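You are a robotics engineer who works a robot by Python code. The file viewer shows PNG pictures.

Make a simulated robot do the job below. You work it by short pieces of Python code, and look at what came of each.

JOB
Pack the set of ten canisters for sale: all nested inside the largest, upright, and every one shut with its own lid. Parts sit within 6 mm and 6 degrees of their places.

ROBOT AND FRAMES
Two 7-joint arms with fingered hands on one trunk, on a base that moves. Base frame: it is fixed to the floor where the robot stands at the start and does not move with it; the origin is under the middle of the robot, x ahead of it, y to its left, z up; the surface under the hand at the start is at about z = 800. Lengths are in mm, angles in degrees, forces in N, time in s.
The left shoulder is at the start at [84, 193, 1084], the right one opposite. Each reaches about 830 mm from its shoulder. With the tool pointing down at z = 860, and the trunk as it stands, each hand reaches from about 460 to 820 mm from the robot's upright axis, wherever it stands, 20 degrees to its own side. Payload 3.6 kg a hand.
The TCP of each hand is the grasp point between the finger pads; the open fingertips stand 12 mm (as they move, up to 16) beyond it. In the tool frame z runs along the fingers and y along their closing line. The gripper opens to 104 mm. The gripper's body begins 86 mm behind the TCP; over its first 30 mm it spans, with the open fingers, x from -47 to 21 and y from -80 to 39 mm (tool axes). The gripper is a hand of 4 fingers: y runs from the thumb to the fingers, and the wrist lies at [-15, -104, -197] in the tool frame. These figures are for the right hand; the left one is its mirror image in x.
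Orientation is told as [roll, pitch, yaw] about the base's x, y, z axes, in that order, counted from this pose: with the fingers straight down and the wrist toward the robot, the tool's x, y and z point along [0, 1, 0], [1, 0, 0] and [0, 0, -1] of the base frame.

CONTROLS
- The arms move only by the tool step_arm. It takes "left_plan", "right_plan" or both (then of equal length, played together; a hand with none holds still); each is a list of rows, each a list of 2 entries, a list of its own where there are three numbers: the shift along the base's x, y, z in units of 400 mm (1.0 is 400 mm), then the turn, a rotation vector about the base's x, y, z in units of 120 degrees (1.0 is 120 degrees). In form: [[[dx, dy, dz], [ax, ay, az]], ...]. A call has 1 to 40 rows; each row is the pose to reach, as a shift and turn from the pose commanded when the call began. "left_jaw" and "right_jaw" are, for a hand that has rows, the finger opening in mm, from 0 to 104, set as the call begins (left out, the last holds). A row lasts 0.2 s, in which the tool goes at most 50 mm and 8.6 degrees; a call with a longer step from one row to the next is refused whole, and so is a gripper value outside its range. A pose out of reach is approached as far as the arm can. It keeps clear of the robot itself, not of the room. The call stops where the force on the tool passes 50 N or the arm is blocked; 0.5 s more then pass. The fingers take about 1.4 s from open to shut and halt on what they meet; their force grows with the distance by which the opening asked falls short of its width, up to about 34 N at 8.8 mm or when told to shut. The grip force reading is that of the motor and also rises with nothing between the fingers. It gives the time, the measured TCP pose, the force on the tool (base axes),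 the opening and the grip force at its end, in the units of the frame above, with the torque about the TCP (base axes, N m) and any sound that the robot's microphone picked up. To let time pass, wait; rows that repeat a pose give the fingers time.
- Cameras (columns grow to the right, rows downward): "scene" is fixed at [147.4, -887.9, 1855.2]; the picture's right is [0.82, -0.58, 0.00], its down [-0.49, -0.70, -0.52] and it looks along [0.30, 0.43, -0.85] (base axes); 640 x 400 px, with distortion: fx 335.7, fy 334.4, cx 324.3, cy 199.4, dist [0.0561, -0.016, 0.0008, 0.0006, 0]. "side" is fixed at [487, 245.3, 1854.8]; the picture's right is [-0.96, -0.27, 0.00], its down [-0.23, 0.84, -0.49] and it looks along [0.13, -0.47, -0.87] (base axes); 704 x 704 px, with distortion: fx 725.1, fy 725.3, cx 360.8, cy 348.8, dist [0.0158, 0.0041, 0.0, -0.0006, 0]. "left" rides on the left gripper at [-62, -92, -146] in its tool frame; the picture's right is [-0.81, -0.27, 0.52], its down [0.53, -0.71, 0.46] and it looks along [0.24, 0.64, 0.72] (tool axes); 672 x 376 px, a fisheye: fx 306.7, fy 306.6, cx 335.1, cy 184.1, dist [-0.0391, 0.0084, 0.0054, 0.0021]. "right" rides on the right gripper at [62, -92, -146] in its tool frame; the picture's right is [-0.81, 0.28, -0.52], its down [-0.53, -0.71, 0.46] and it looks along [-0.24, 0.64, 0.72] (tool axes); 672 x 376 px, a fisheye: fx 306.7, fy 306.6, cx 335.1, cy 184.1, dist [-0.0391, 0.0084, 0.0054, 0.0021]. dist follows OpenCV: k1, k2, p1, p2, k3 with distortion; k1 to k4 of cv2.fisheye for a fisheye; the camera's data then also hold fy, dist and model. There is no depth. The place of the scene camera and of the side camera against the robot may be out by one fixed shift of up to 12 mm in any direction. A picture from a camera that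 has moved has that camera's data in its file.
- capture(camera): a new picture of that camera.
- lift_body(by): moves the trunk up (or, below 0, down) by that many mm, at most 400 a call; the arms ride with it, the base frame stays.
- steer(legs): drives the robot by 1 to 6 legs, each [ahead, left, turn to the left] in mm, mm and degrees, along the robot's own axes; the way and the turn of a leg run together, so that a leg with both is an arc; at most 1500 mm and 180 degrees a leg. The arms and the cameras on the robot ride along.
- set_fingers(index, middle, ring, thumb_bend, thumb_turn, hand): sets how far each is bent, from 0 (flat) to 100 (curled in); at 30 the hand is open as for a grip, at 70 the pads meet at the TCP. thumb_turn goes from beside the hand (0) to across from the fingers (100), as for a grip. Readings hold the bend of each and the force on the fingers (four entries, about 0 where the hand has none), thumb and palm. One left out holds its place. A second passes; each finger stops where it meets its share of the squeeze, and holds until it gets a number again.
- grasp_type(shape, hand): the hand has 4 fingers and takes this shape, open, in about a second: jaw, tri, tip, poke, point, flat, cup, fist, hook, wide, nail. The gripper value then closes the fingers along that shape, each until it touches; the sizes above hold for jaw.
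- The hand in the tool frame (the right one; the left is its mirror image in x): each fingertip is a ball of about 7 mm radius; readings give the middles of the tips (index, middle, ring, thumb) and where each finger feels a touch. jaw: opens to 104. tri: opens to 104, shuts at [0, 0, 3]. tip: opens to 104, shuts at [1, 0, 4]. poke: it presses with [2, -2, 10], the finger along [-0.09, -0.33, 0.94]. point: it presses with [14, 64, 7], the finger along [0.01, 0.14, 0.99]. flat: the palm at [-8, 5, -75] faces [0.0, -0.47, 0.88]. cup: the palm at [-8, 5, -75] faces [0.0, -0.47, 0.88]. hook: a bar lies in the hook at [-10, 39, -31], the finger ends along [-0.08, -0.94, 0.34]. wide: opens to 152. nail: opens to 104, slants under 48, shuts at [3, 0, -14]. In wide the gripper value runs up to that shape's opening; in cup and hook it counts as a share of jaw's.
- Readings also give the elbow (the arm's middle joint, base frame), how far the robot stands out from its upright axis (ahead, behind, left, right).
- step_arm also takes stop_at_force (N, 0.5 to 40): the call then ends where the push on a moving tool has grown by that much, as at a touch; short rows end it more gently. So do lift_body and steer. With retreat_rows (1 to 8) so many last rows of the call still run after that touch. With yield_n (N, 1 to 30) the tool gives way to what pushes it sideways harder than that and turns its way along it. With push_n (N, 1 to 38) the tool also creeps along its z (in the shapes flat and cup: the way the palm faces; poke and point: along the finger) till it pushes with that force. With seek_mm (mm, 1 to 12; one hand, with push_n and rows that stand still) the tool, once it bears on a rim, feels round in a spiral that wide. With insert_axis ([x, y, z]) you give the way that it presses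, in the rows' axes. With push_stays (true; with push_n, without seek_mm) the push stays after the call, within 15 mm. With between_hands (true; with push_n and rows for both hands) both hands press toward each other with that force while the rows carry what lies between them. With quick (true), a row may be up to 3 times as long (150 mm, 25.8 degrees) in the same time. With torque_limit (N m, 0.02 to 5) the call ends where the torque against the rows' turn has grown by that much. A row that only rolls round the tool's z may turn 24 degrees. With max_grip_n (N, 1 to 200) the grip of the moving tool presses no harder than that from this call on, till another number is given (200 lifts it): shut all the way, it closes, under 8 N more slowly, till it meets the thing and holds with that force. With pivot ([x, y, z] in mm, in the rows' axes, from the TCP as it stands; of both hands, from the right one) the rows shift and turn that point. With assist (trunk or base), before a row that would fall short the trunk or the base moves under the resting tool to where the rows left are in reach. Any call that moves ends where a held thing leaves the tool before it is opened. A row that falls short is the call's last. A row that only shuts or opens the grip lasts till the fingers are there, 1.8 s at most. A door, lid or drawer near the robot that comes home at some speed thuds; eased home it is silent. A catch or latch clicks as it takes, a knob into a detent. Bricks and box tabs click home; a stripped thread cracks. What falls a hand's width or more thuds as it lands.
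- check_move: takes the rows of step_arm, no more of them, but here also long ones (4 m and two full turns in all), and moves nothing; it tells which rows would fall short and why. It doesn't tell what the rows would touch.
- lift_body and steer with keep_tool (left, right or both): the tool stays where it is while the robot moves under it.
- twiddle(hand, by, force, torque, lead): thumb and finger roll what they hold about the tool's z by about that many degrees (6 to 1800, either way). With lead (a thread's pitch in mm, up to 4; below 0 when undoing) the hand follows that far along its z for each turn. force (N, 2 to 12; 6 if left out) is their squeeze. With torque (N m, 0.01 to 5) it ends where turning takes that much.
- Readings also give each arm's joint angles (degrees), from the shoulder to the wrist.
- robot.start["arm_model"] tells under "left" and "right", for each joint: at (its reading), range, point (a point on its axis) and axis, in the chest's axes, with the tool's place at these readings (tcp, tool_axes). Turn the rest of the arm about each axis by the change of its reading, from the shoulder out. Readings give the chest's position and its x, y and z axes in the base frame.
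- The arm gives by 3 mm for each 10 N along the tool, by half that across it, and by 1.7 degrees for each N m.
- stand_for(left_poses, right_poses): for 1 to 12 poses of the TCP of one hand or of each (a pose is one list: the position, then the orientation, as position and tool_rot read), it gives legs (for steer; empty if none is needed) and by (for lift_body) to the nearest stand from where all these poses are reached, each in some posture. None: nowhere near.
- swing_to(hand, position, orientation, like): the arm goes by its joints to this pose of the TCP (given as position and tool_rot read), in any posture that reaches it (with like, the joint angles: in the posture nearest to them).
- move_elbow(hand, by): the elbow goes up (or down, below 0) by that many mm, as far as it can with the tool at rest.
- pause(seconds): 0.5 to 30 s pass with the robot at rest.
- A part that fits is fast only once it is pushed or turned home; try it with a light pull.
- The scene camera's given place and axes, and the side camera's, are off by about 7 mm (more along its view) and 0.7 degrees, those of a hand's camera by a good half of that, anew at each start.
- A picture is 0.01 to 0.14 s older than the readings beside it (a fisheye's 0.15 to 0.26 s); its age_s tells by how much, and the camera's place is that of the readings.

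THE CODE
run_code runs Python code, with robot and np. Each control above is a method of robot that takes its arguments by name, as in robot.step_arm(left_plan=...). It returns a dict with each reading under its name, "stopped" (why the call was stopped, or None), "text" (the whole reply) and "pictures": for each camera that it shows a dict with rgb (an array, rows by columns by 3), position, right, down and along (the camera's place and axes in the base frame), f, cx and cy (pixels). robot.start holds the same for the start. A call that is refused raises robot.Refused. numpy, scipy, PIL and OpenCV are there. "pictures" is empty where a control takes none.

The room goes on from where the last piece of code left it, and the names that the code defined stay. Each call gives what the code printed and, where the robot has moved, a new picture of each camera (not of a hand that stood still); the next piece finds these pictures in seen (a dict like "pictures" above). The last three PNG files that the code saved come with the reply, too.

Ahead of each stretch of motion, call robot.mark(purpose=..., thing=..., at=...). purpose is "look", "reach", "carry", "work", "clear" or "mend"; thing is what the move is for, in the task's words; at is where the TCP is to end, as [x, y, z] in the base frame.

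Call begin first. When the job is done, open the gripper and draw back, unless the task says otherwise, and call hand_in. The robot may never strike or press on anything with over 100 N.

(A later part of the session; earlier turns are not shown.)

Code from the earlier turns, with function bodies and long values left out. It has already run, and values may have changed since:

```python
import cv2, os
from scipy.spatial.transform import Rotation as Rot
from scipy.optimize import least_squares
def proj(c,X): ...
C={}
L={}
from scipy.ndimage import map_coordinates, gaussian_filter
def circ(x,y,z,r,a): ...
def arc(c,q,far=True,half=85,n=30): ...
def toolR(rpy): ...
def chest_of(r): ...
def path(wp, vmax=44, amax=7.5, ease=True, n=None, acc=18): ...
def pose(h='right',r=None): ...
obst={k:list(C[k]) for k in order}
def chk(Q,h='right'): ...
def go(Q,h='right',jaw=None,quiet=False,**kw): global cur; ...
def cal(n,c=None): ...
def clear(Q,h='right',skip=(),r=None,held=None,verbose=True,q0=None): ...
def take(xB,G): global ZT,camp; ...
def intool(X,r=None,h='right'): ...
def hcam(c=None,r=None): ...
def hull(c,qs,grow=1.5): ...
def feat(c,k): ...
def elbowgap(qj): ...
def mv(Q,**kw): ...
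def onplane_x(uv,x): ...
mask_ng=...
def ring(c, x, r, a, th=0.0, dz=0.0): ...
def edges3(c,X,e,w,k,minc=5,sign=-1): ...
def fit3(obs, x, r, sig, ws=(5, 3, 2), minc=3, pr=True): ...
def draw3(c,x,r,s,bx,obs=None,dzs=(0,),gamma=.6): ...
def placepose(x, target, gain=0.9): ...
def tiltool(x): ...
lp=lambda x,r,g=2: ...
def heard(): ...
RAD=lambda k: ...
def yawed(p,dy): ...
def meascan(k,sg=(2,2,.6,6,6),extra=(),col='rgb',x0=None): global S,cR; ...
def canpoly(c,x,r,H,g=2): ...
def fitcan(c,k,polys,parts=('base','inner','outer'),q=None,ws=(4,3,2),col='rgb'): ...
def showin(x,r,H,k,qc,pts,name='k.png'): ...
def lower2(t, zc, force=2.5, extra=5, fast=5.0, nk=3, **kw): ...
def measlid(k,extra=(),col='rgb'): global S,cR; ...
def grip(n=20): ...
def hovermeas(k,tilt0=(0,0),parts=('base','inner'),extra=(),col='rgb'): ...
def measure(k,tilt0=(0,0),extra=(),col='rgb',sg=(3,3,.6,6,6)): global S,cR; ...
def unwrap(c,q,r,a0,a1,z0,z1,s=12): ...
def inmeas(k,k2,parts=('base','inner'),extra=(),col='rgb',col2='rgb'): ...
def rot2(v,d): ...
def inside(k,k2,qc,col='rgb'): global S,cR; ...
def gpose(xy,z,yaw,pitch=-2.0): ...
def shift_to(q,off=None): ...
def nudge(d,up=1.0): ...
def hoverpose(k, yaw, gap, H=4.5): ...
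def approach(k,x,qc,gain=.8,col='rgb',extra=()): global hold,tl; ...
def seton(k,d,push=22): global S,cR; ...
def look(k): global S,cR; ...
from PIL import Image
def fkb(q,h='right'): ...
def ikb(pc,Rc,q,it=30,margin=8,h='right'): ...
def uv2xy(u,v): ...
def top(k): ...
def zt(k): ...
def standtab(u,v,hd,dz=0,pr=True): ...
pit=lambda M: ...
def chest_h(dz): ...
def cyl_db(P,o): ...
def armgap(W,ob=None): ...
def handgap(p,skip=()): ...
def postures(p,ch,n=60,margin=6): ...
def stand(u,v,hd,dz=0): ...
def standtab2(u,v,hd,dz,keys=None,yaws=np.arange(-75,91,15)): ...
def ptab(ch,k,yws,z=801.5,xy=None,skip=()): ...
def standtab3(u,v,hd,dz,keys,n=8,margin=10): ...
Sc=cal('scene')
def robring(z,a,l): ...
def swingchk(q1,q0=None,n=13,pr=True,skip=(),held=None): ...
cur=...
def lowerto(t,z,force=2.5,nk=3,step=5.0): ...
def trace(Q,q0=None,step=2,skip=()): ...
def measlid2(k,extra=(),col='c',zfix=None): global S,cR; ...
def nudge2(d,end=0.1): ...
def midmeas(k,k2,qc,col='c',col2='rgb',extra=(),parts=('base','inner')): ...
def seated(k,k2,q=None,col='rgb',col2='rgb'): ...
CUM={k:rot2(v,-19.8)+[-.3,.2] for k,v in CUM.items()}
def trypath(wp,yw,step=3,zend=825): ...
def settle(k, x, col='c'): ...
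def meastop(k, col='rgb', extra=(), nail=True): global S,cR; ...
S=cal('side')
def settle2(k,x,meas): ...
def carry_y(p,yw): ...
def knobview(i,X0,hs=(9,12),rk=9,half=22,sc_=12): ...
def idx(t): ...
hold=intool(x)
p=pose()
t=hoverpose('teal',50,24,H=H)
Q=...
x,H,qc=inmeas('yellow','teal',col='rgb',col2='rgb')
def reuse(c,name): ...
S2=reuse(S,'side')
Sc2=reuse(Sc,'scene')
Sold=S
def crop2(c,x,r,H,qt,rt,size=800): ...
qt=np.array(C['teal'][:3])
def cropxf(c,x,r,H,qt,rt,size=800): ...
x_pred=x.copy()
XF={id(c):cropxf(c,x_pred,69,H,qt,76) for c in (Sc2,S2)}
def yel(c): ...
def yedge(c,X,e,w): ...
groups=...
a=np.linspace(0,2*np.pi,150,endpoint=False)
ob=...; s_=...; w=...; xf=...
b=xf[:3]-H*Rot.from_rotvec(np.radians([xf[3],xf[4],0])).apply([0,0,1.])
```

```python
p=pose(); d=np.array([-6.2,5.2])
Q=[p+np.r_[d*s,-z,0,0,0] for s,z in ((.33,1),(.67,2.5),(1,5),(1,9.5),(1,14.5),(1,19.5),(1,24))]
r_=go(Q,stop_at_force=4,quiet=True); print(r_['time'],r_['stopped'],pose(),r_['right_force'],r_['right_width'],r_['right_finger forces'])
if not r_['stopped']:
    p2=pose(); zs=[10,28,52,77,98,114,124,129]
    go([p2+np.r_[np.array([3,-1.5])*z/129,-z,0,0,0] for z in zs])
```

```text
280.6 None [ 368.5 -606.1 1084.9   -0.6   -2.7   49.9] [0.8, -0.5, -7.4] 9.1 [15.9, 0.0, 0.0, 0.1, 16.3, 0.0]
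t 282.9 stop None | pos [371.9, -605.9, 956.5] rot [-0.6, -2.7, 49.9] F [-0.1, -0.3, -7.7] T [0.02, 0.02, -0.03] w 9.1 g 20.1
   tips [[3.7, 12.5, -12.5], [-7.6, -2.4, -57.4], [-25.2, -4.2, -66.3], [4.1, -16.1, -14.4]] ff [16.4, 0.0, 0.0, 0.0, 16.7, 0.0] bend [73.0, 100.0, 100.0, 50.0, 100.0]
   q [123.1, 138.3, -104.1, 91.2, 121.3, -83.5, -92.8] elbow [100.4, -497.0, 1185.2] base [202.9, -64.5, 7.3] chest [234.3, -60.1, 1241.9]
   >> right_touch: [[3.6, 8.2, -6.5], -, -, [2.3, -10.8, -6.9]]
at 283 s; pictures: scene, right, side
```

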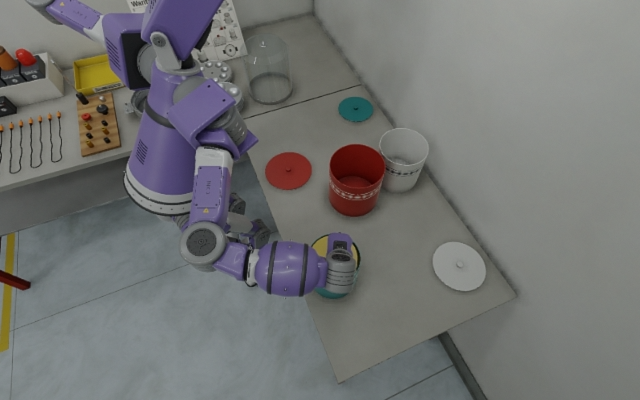

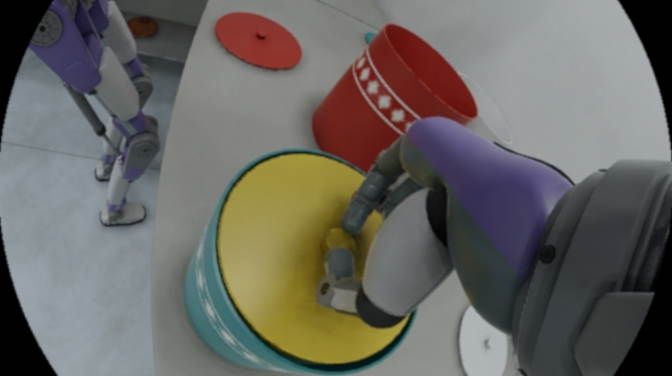

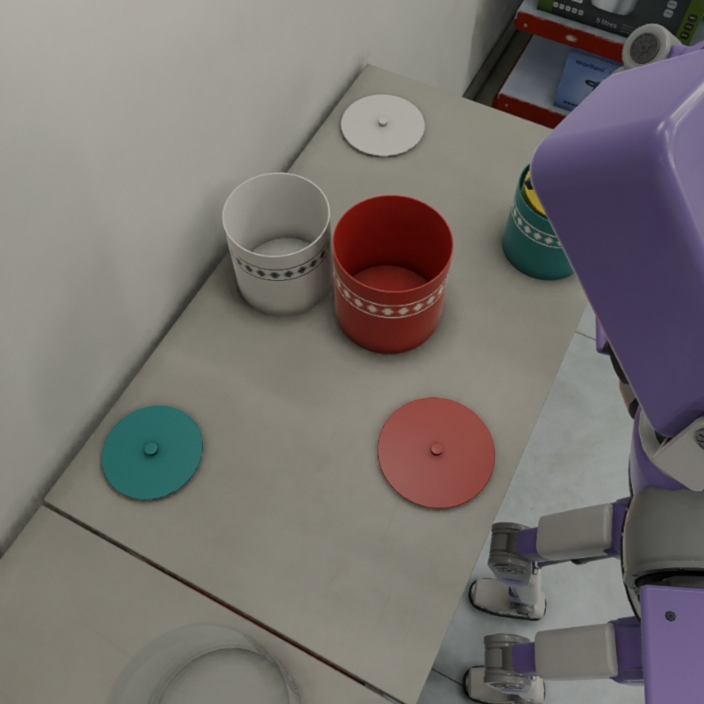

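```python
cR=hcam(); S=cal('side'); p=pose(); R=toolR(p[3:])
x,ob=fit3([(cR,'rgb',mask_ng,None,0,0)],np.r_[p[:3]+R@[2,-2,0],0,0],RAD('yellow')+.1,[4,4,4,3,3],ws=(7,4,3,2)); print(intool(x),tiltool(x))
pl=mask_ng+[lp(x,RAD('yellow'),.5)]
qc,uv=fitcan(cR,'teal',mask_ng,('base',),ws=(7,4,3,2),col='c'); q2,uv2=fitcan(cR,'teal',mask_ng,('outer',),q=qc,ws=(3,2),col='c')
b=x[:3]-H*Rot.from_rotvec(np.radians([x[3],x[4],0])).apply([0,0,1.]); print('top-can',x[:2]-qc[:2],'bottom',b-[qc[0],qc[1],ZT+2.3])
showin(x,RAD('yellow'),0,'teal',qc,np.vstack([uv,uv2,ob[0][2]]))
```

```text
fit3 [368.53, -605.69, 956.84, -0.83, -2.49] +- [0.1, 0.1, 0.1, 0.2, 0.2] n [75] res 0.15
[ 2.7 -2.  -0.5] [ 1.7 -1.8]
  can teal [371.62, -606.8, 954.35] n [34] res [0.01]
  can teal [372.31, -606.55, 954.35] n [26] res [-0.05]
top-can [-3.1  1.1] bottom [ 2.8 -0.9 15. ]
at 283 s; pictures: k.png
```

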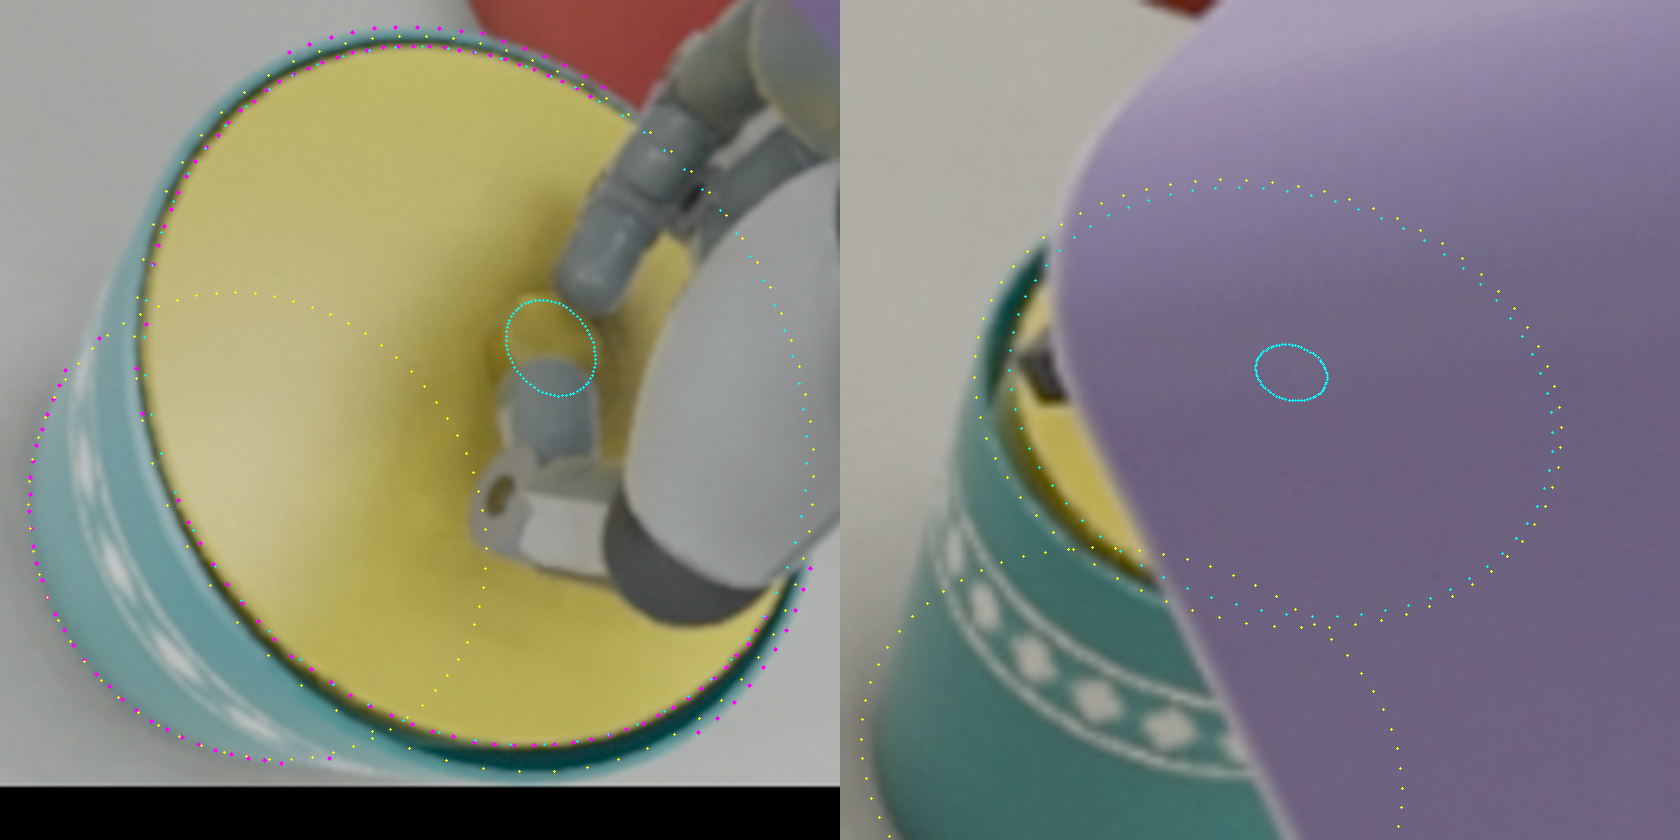

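```python
p=pose()
Q=[p+[a_,b_,-z,0,0,0] for a_,b_,z in ((-.3,-.4,4),(-.6,-.8,8),(-.6,-.9,10.5),(-.6,-.9,12),(1,-1.4,13.2),(2.8,-2,14.4),(4.6,-2.6,15.6),(4.6,-2.6,16.8),(4.6,-2.6,18))]
go(Q,stop_at_force=9)
cR=hcam(); S=cal('side'); p=pose(); R=toolR(p[3:])
x,ob=fit3([(cR,'rgb',mask_ng,arc(cR,x,True,120,90),0,0)],np.r_[p[:3]+R@[2.7,-2,-.5],0,0],RAD('yellow')+.1,[4,4,1,1,1],ws=(5,3,2)); print(intool(x),tiltool(x))
qc,uv=fitcan(cR,'teal',mask_ng,('base',),q=qc,ws=(5,3,2),col='c'); print(x[:2]-qc[:2],x[2]-(C['yellow'][2]+4.6)); showin(x,RAD('yellow'),0,'teal',qc,np.vstack([uv,ob[0][2]]))
```

```text
t 285.6 stop stopped in row 9 (right hand): the force on the tool changed by as much as was asked; the commanded pose now lies on the row's line, as far along as the tool got | pos [374.8, -608.9, 942.3] rot [-0.6, -2.7, 49.9] F [-0.5, 0.0, -5.4] T [0.02, -0.01, 0.01] w 9.7 g 20.1
   tips [[3.7, 12.5, -12.5], [-7.6, -2.4, -57.4], [-25.2, -4.2, -66.3], [3.6, -15.2, -13.8]] ff [18.6, 0.1, 0.0, 0.0, 18.8, 0.0] bend [73.0, 100.0, 100.0, 50.0, 100.0]
   q [124.5, 137.0, -106.7, 89.1, 120.7, -82.4, -94.2] elbow [108.3, -507.9, 1177.4] base [203.0, -64.5, 7.3] chest [234.2, -59.9, 1241.8]
   >> right_touch: [[3.1, 8.3, -7.3], -, -, [3.4, -11.1, -7.4]]
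  fit3 [372.4, -607.54, 942.82, -0.38, 0.19] +- [0.2, 0.1, 0.2, 0.2, 0.4] n [46] res 0.10
[ 2.7 -0.5 -0.6] [3.1 0.5]
  can teal [370.33, -605.97, 954.35] n [33] res [0.01]
[ 2.1 -1.6] 0.8076370603747591
at 286 s; pictures: scene, right, side, k.png
```

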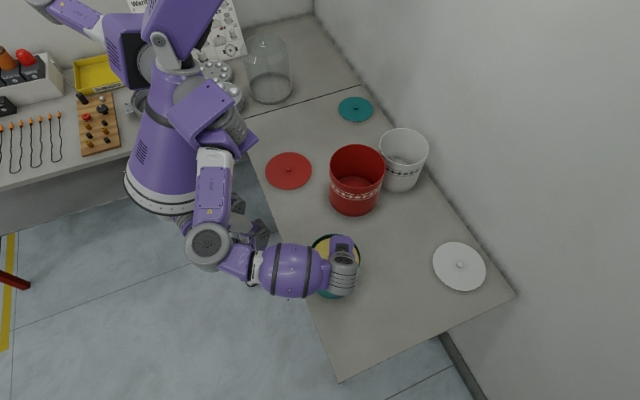

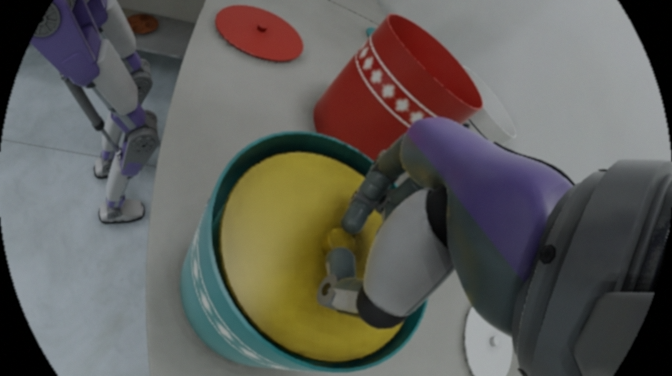

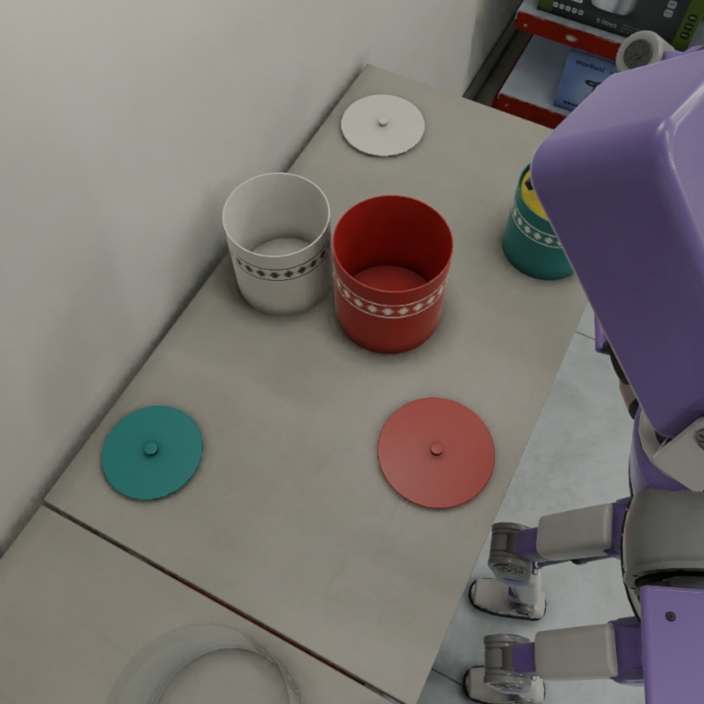

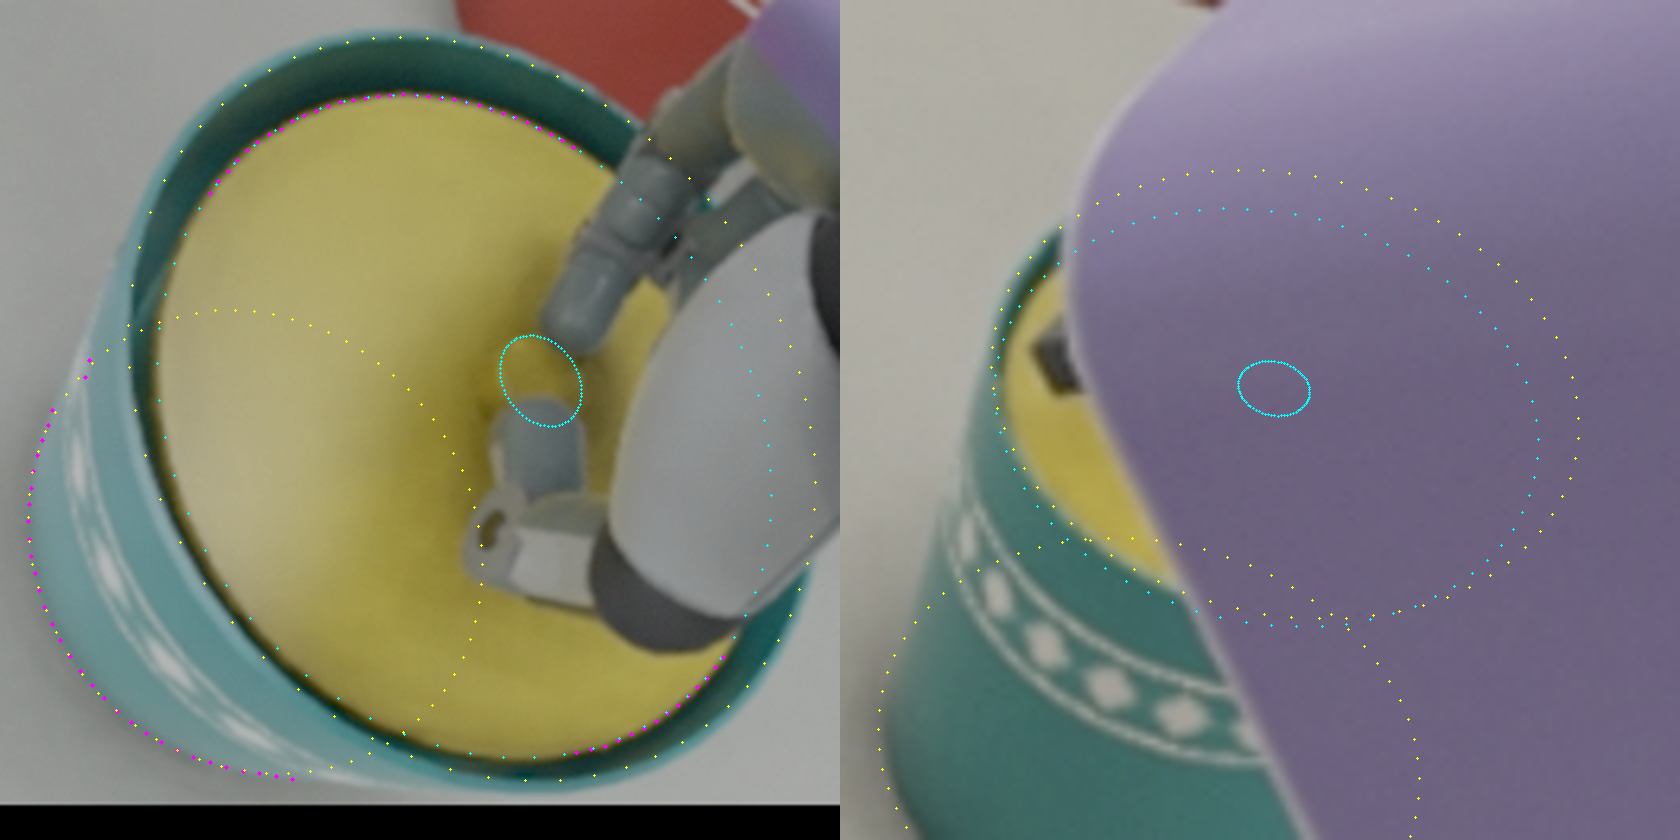

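```python
p=pose()
go([p-[0,0,1.2,0,0,0],p-[0,0,1.8,0,0,0]],quiet=True); print(pose(),cur['right_force'])
robot.mark(purpose='clear',thing='yellow canister in the teal canister',at=[float(a) for a in p[:3]+[0,0,45]])
p=pose(); go([p]*3,jaw=21,quiet=True); print(cur['right_width'],cur['right_finger forces'],cur['right_force'])
p=pose(); mv(path([p,p+[0,0,42,0,0,0]],acc=9),jaw=26)
cR=hcam(); S=cal('side')
x,qc=seated('yellow','teal',qc,col2='c')
```

```text
[ 374.8 -608.9  942.2   -0.6   -2.7   49.9] [-1.7, 0.1, 0.1]
21.1 [0.0, 0.0, 0.0, 0.0, 0.0, 0.0] [-0.5, 0.1, -0.1]
t 290.2 stop None | pos [373.1, -608.7, 981.1] rot [-0.6, -2.7, 49.9] F [-0.7, 0.2, -0.4] T [-0.01, -0.03, 0.0] w 24.9 g 0.1
   tips [[2.0, 20.2, -14.2], [-7.7, -3.0, -48.5], [-25.1, -6.7, -54.8], [1.5, -20.5, -15.0]] ff [0.0, 0.1, 0.1, 0.1, 0.0, 0.1] bend [71.0, 93.0, 95.0, 50.0, 100.0]
   q [121.1, 137.4, -100.1, 91.2, 122.7, -85.5, -90.9] elbow [103.9, -504.2, 1194.2] base [203.0, -64.5, 7.3] chest [233.9, -58.4, 1242.0]
  can teal [369.6, -603.09, 954.35] n [24, 45] res [-0.4, 0.17]
  fit3 [371.97, -608.41, 942.01, -0.0, 0.0] +- [0.1, 0.1, 0.0, 0.0, 0.0] n [56] res 0.12
  offset [ 2.4 -5.3]
at 290 s; pictures: scene, right, side, k.png
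```

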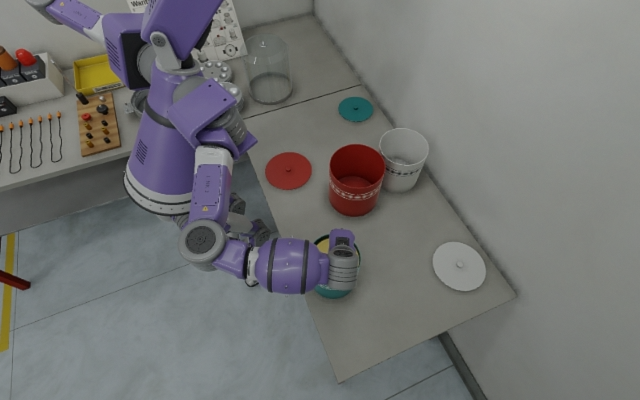

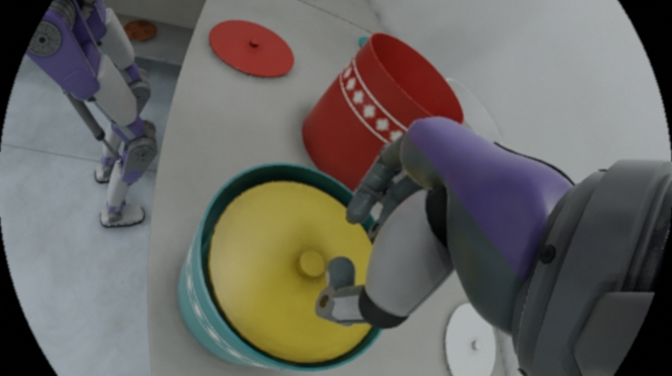

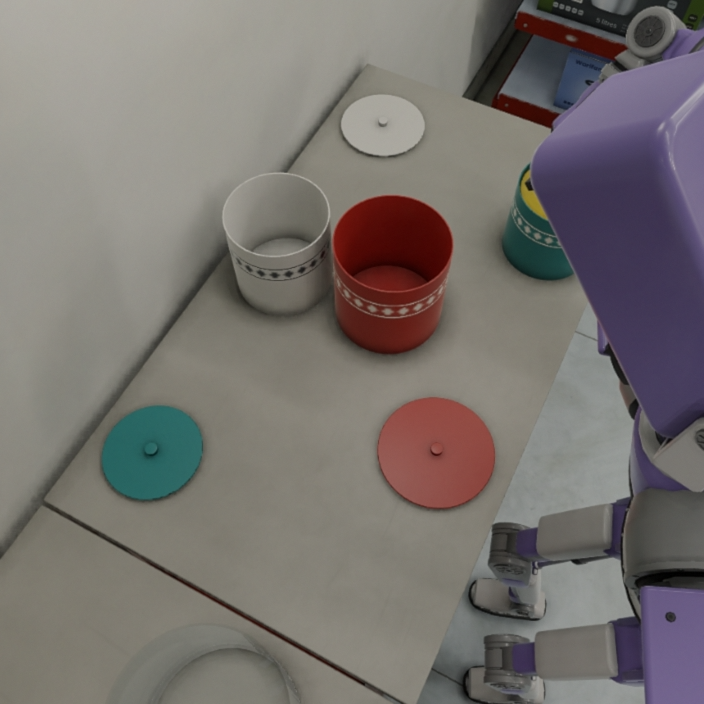

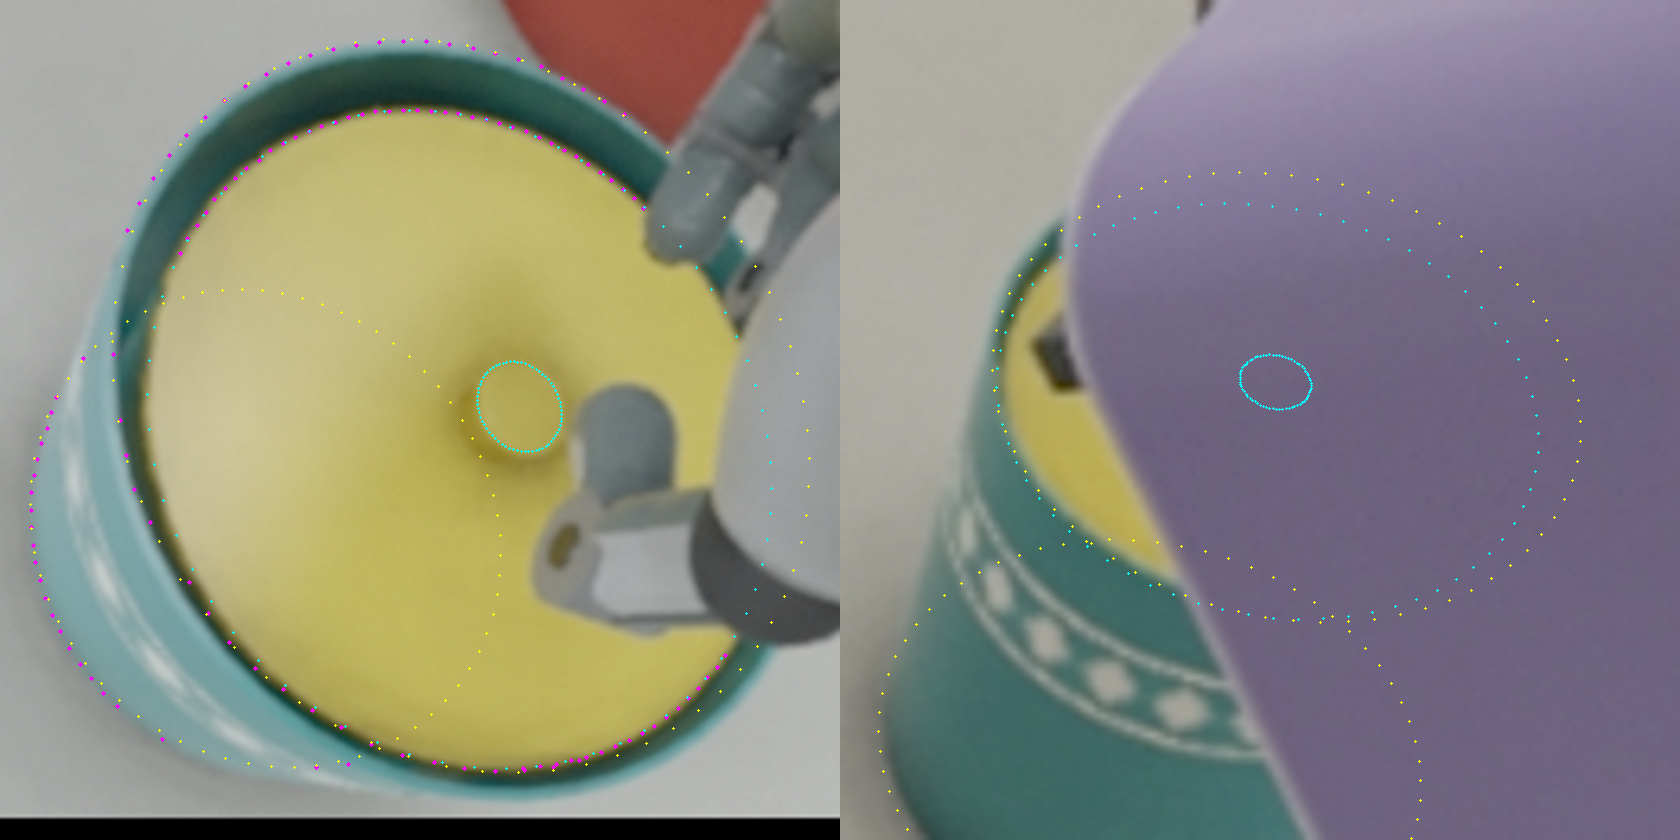

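```python
x,qc=seated('yellow','teal',np.array([370.3,-606,C['teal'][2]]),col2='rgb')
q_s,_=fitcan(S,'teal',[np.array([(520,150),(700,100),(700,330),(560,330),(540,240)])],('base',),col='c',ws=(4,3,2))
p=pose(); ch=chest_of(cur)
for yw in (-10,5,20):
    t=gpose([888.7,-53.5],825,yw)
    Q=path([p,np.r_[430,-580,1020,0,-2,47],np.r_[640,-400,1030,0,-2,33],np.r_[800,-170,985,0,-2,yw+5],np.r_[t[:2]+[-12,-14],870,0,-2,yw],t]); Qa=np.vstack([Q,[t-[0,0,24,0,0,0]]]); print(yw); trace(Qa,step=4); chk(Qa)
```

```text
can teal [369.38, -606.04, 954.35] n [34, 59] res [0.25, -0.13]
  fit3 [371.94, -608.4, 942.01, -0.0, 0.0] +- [0.1, 0.1, 0.0, 0.0, 0.0] n [56] res 0.09
  offset [ 2.6 -2.4]
  can teal [368.63, -607.5, 954.35] n [26] res [-0.02]
-10
0 [ 386 -603  992    0   -2   49] q [120 137 -99  93 123 -85 -88] elb [ 105 -507 1199] e 0.0 arm 178 hand (44, 'teal')
4 [ 516 -519 1027    0   -2   42] q [117 124 -95 109 119 -67 -56] elb [ 162 -538 1218] e 0.0 arm 200 hand (61, 'red')
8 [ 640 -400 1030    0   -2   33] q [111 102 -92 118  97 -50 -13] elb [ 279 -560 1234] e 0.0 arm 183 hand (48, 'red')
12 [ 739 -262 1013    0   -2    9] q [109  71 -92 118  55 -61  56] elb [ 443 -513 1227] e 0.2 arm 161 hand (80, 'red')
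16 [ 830 -130  957    0   -2   -8] q [103  36 -93  91  44 -71  80] elb [ 563 -370 1194] e 0.0 arm 136 hand (174, 'white')
20 [886 -58 838   0  -2 -10] q [ 92  10 -96  49  41 -55  77] elb [ 572 -237 1129] e 0.0 arm 95 hand (164, 'jar')
22 [889 -55 801   0  -2 -10] q [ 89   5 -96  37  41 -49  75] elb [ 562 -207 1110] e 0.1 arm 97 hand (163, 'jar')
check: every row is in reach
5
0 [ 386 -603  992    0   -2   49] q [120 137 -99  93 123 -85 -88] elb [ 105 -507 1199] e 0.0 arm 178 hand (44, 'teal')
4 [ 516 -519 1027    0   -2   42] q [117 125 -95 110 119 -66 -56] elb [ 162 -538 1218] e 0.0 arm 200 hand (61, 'red')
8 [ 640 -400 1030    0   -2   33] q [111 102 -92 118  97 -50 -13] elb [ 279 -560 1234] e 0.0 arm 183 hand (48, 'red')
12 [ 739 -262 1013    0   -2   18] q [109  72 -92 116  62 -55  42] elb [ 436 -517 1227] e 0.1 arm 161 hand (76, 'red')
16 [ 830 -130  957    0   -2    8] q [103  40 -93  91  48 -60  64] elb [ 553 -390 1196] e 0.0 arm 129 hand (175, 'white')
20 [887 -58 838   0  -2   5] q [ 92  15 -95  52  45 -46  62] elb [ 572 -262 1131] e 0.0 arm 85 hand (180, 'jar')
22 [889 -55 801   0  -2   5] q [ 89  10 -96  42  45 -40  60] elb [ 565 -235 1111] e 0.0 arm 81 hand (178, 'jar')
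check: every row is in reach
20
0 [ 386 -603  992    0   -2   49] q [120 137 -99  93 123 -85 -88] elb [ 105 -507 1199] e 0.0 arm 178 hand (44, 'teal')
4 [ 516 -518 1027    0   -2   41] q [117 125 -95 110 118 -66 -55] elb [ 160 -537 1219] e 0.0 arm 200 hand (61, 'red')
8 [ 640 -400 1030    0   -2   33] q [111 102 -91 118  97 -50 -13] elb [ 279 -560 1235] e 0.0 arm 183 hand (48, 'red')
12 [ 739 -262 1012    0   -2   28] q [109  73 -92 113  71 -50  26] elb [ 433 -519 1228] e 0.0 arm 161 hand (73, 'red')
16 [ 830 -129  957    0   -2   23] q [104  42 -94  89  58 -50  44] elb [ 547 -402 1198] e 0.0 arm 124 hand (167, 'white')
20 [887 -58 838   0  -2  20] q [ 93  17 -95  51  57 -36  39] elb [ 572 -275 1132] e 0.1 arm 82 hand (184, 'white')
22 [890 -55 801   0  -2  20] q [ 89  12 -95  40  60 -31  34] elb [ 565 -247 1112] e 0.1 arm 75 hand (180, 'white')
check: every row is in reach
at 290 s; pictures: scene, side, k.png
```

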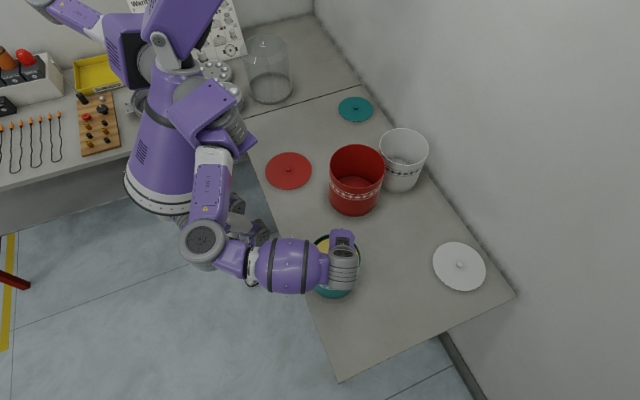

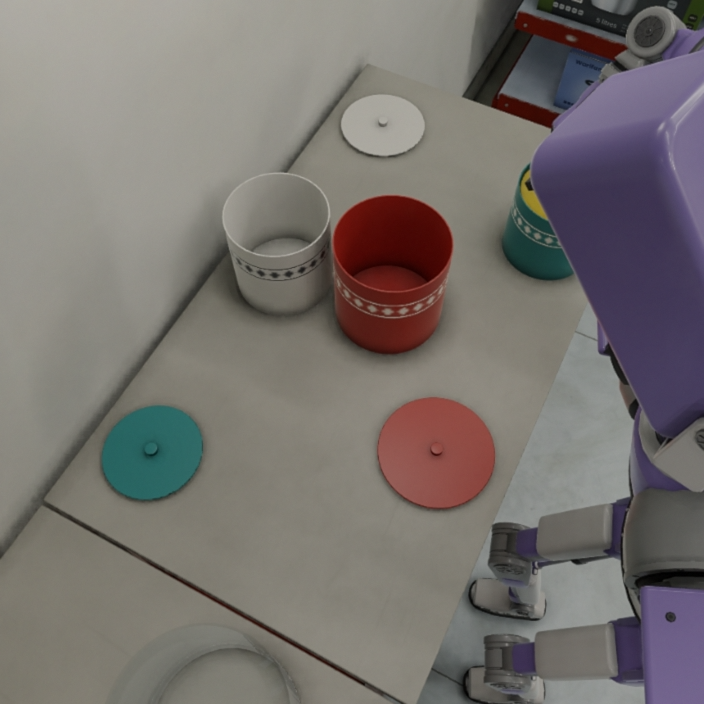

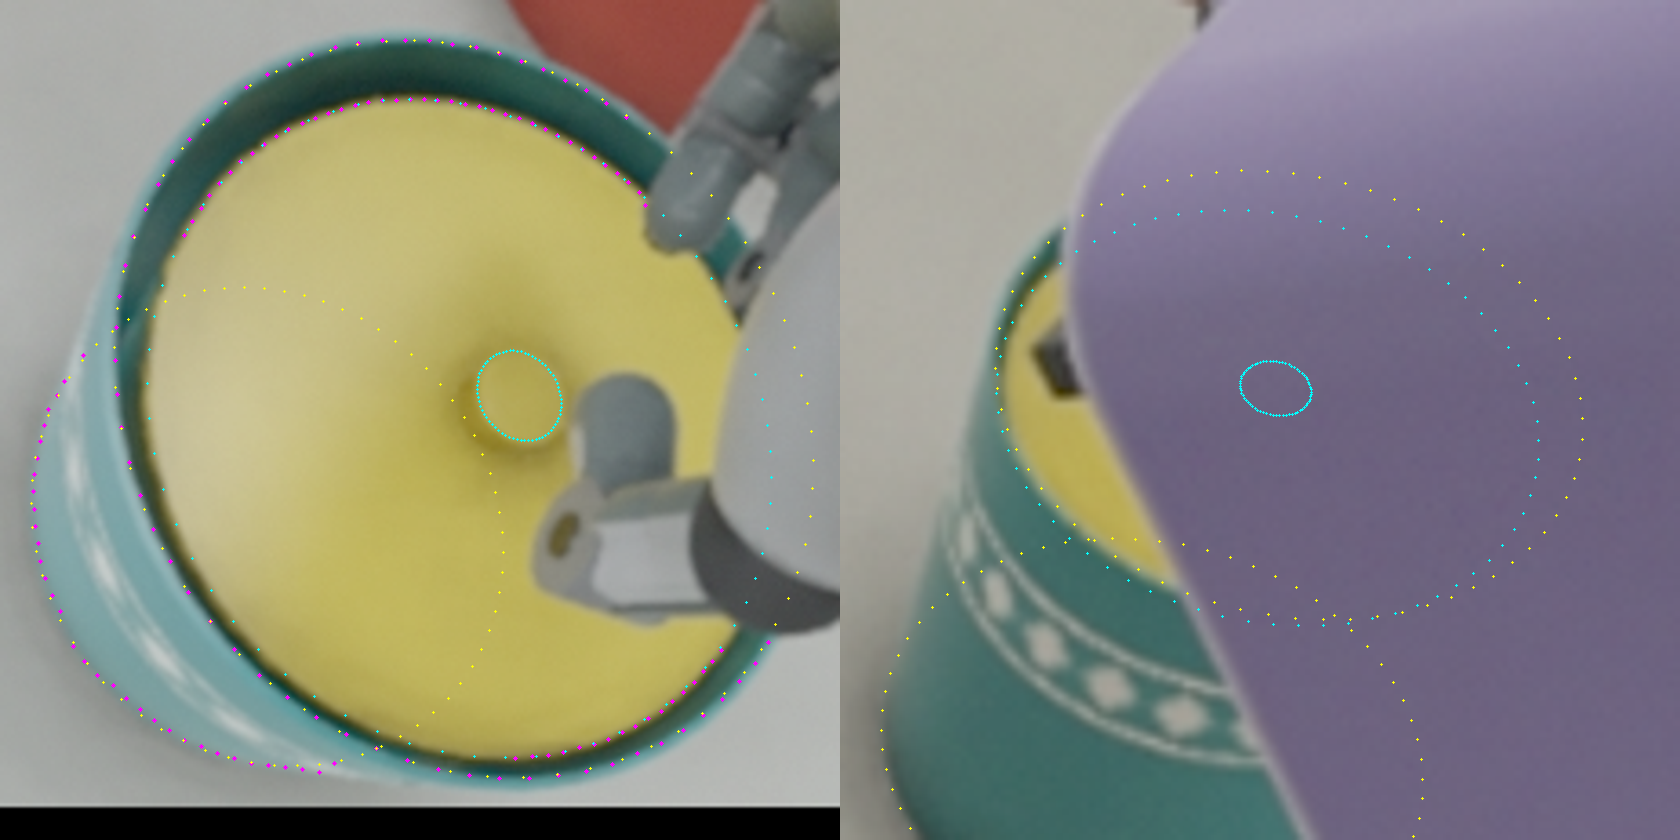

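```python
C['teal'][:2]=[369.5,-606.5]; obst['teal'][:2]=[369.5,-606.5]; L['teal'][:2]=[888.9,-53.8]
CUM={k:rot2(v+np.array([-1.2,4.5]),35)+[2.6,-2.4] for k,v in CUM.items()}; CUM['yellow']=np.array([2.6,-2.4]); print(CUM)
PN=(1.4,0); yw=5; t=gpose(L['teal'],826,yw)
robot.mark(purpose='reach',thing='teal lid',at=[float(t[0]),float(t[1]),801.5])
Q=path([p,np.r_[430,-580,1020,0,-2,47],np.r_[640,-400,1030,0,-2,33],np.r_[800,-170,985,0,-2,yw+5],np.r_[t[:2]+[-12,-14],870,0,-2,yw],t])
mv(Q); x=measlid2('teal')
```

```text
{'blue': array([ 0.4, -0.2]), 'pink': array([3.3, 1.5]), 'green': array([1. , 2.4]), 'cream': array([1. , 1.8]), 'orange': array([-1.8,  0.5]), 'purple': array([-1.3,  0.6]), 'yellow': array([ 2.6, -2.4])}
t 295.0 stop None | pos [889.2, -55.6, 825.0] rot [0.2, -1.4, 5.1] F [0.3, -0.8, 0.8] T [0.0, 0.02, 0.04] w 24.9 g 0.0
   tips [[2.0, 20.2, -14.2], [-8.2, -2.7, -46.5], [-25.1, -6.7, -54.8], [1.5, -20.5, -15.0]] ff [0.0, 0.1, 0.1, 0.0, 0.1, 0.1] bend [71.0, 93.0, 95.0, 50.0, 100.0]
   q [91.2, 12.7, -94.7, 47.2, 46.5, -43.6, 59.0] elbow [570.0, -246.7, 1122.2] base [203.0, -64.5, 7.3] chest [233.9, -58.3, 1242.2]
  fit3 [887.95, -52.41, 802.81, 0.01, 0.17] +- [0.1, 0.1, 0.1, 0.2, 0.1] n [79] res 0.09
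  in tool [ 3.2 -1.5 22.2] shift [-0.9  1.9]
at 295 s; pictures: scene, right, side, k.png
```

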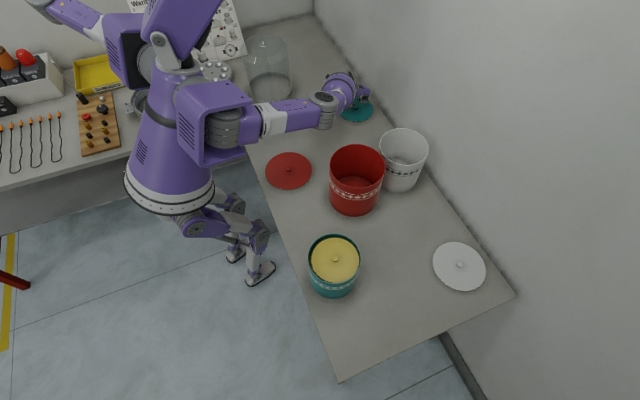

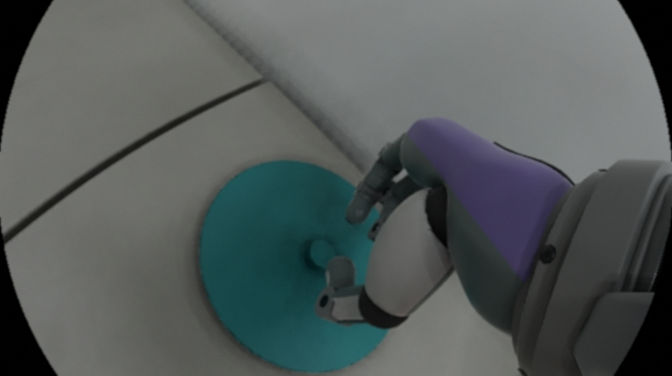

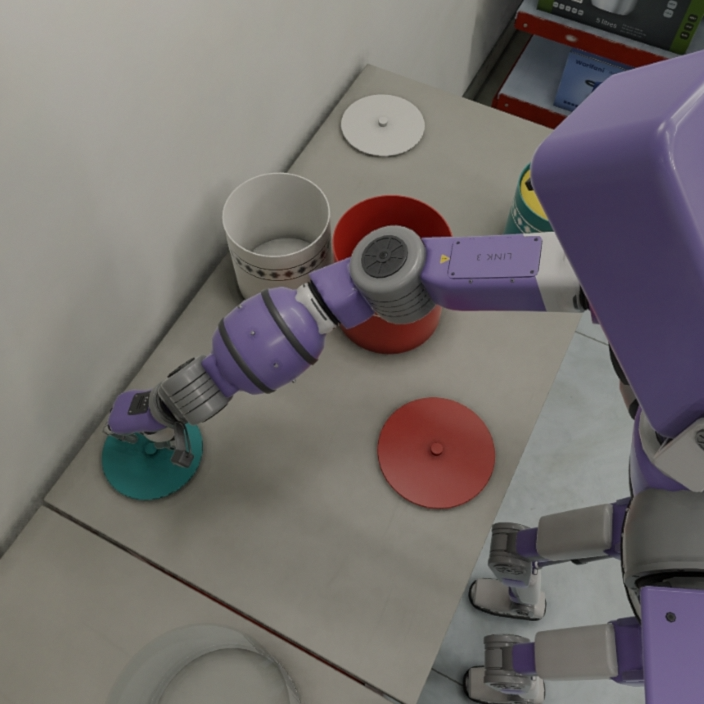

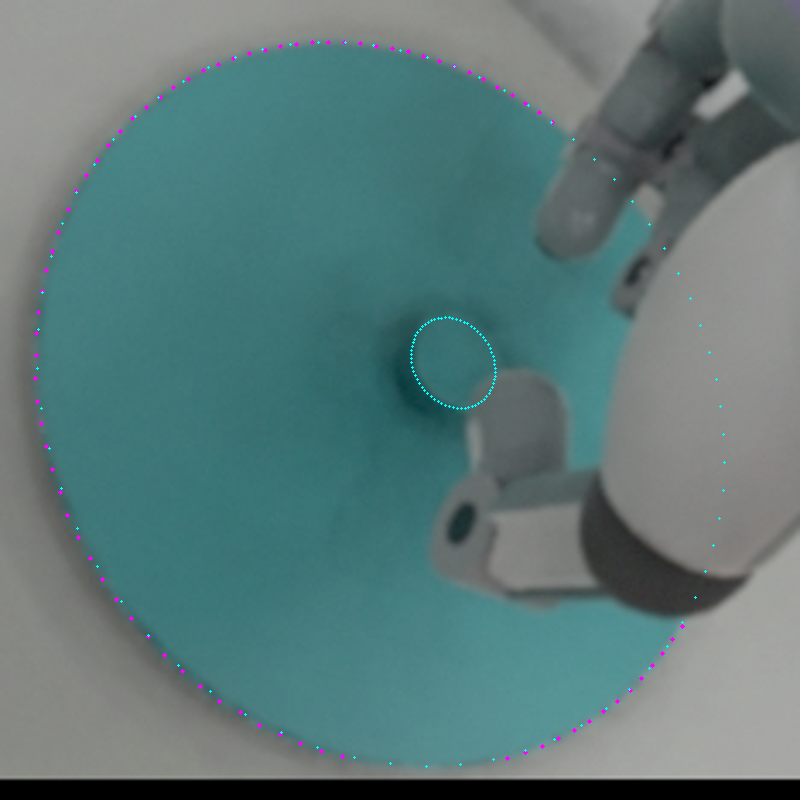

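```python
L['teal'][:2]=x[:2]
x=settle2('teal',x,measlid2)
```

```text
stopped in row 6 (right hand): the force on the tool changed by as much as was asked; the commanded pose now lies on the row's line, as far along as the tool got [890.7 -54.7 801.4   0.2  -1.6   5.2] [0.4, 0.0, -0.6] [0.0, 0.0, 0.1, 0.1, 0.3, 0.1]
  fit3 [888.77, -54.14, 807.96, 0.07, 0.07] +- [0.1, 0.1, 0.1, 0.1, 0.1] n [75] res 0.09
  in tool [ 0.8 -1.7 -6.6] shift [-1.5 -0.8]
at 297 s; pictures: scene, right, side, k.png
```

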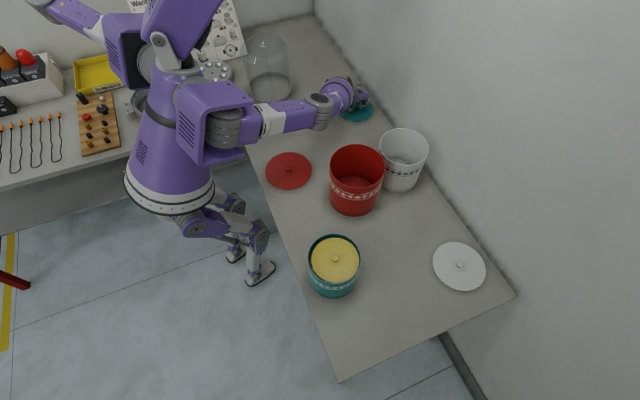

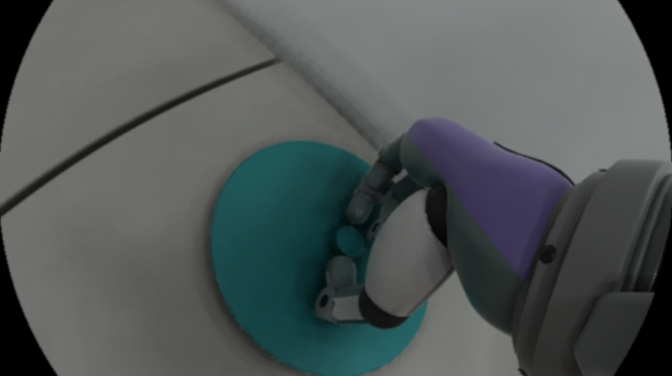

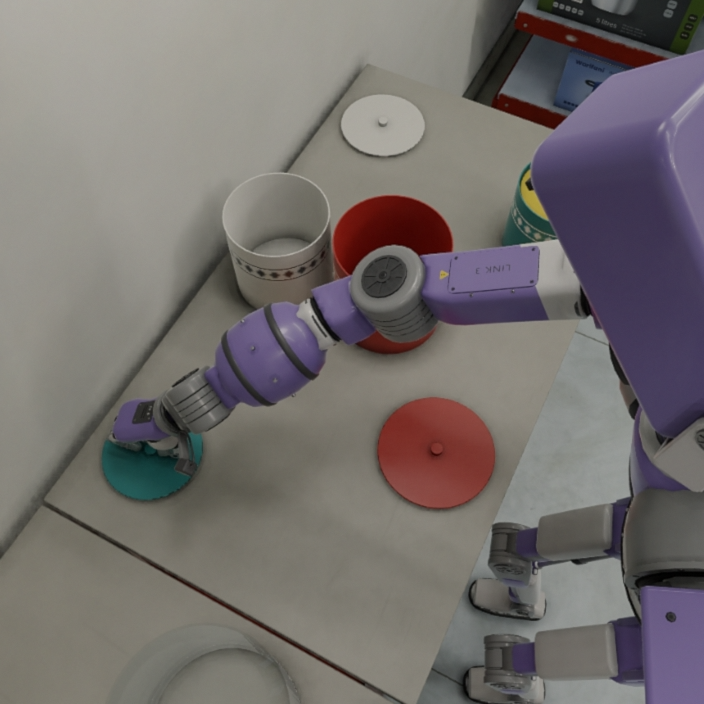

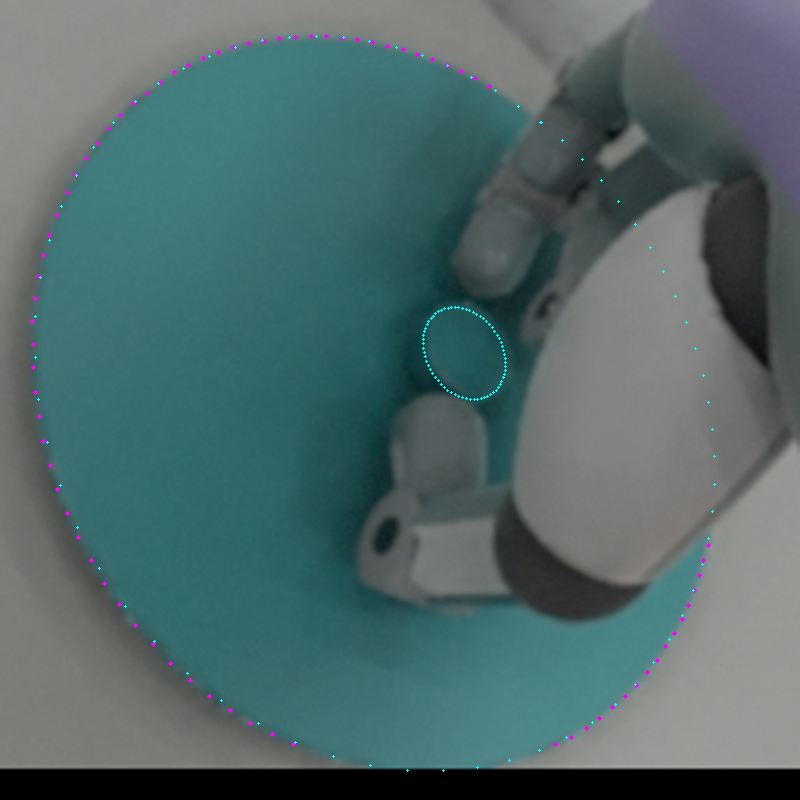

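```python
L['teal'][:2]=x[:2]; PN=(1.8,-0.5)
nudge2(shift_to(x),end=0)
x=measlid2('teal')
def grip2(k,meas):
    p=pose(); go([p]*2,jaw=0,max_grip_n=9); x=meas(k); return x
def mheld(k,col='c'):
    global hold
    hold=np.array([2,-.3,-7]); return measure(k,(2,0),col=col,sg=(3,3,1.5,3,3))[0]
if 1.1<intool(x)[0]<2.8 and intool(x)[2]<-6: x=grip2('teal',mheld)
```

```text
t 297.9 stop None | pos [889.3, -54.9, 801.1] rot [0.2, -1.7, 5.2] F [0.5, -0.2, 1.4] T [-0.03, 0.0, -0.01] w 26.0 g 0.0
   tips [[2.0, 20.2, -14.2], [-8.2, -2.7, -46.5], [-25.1, -6.7, -54.8], [1.5, -20.5, -15.0]] ff [0.1, 0.1, 0.1, 0.0, 0.0, 0.0] bend [71.0, 93.0, 95.0, 50.0, 100.0]
   q [88.5, 9.8, -94.3, 41.3, 45.7, -40.2, 57.9] elbow [562.4, -236.3, 1111.5] base [203.0, -64.5, 7.3] chest [233.9, -58.4, 1242.1]
  fit3 [888.44, -53.4, 806.37, 0.1, 0.08] +- [0.1, 0.1, 0.1, 0.1, 0.1] n [79] res 0.10
  in tool [ 1.6 -0.6 -5.3] shift [ 0.1 -0.2]
at 298 s; pictures: scene, side, k.png
```

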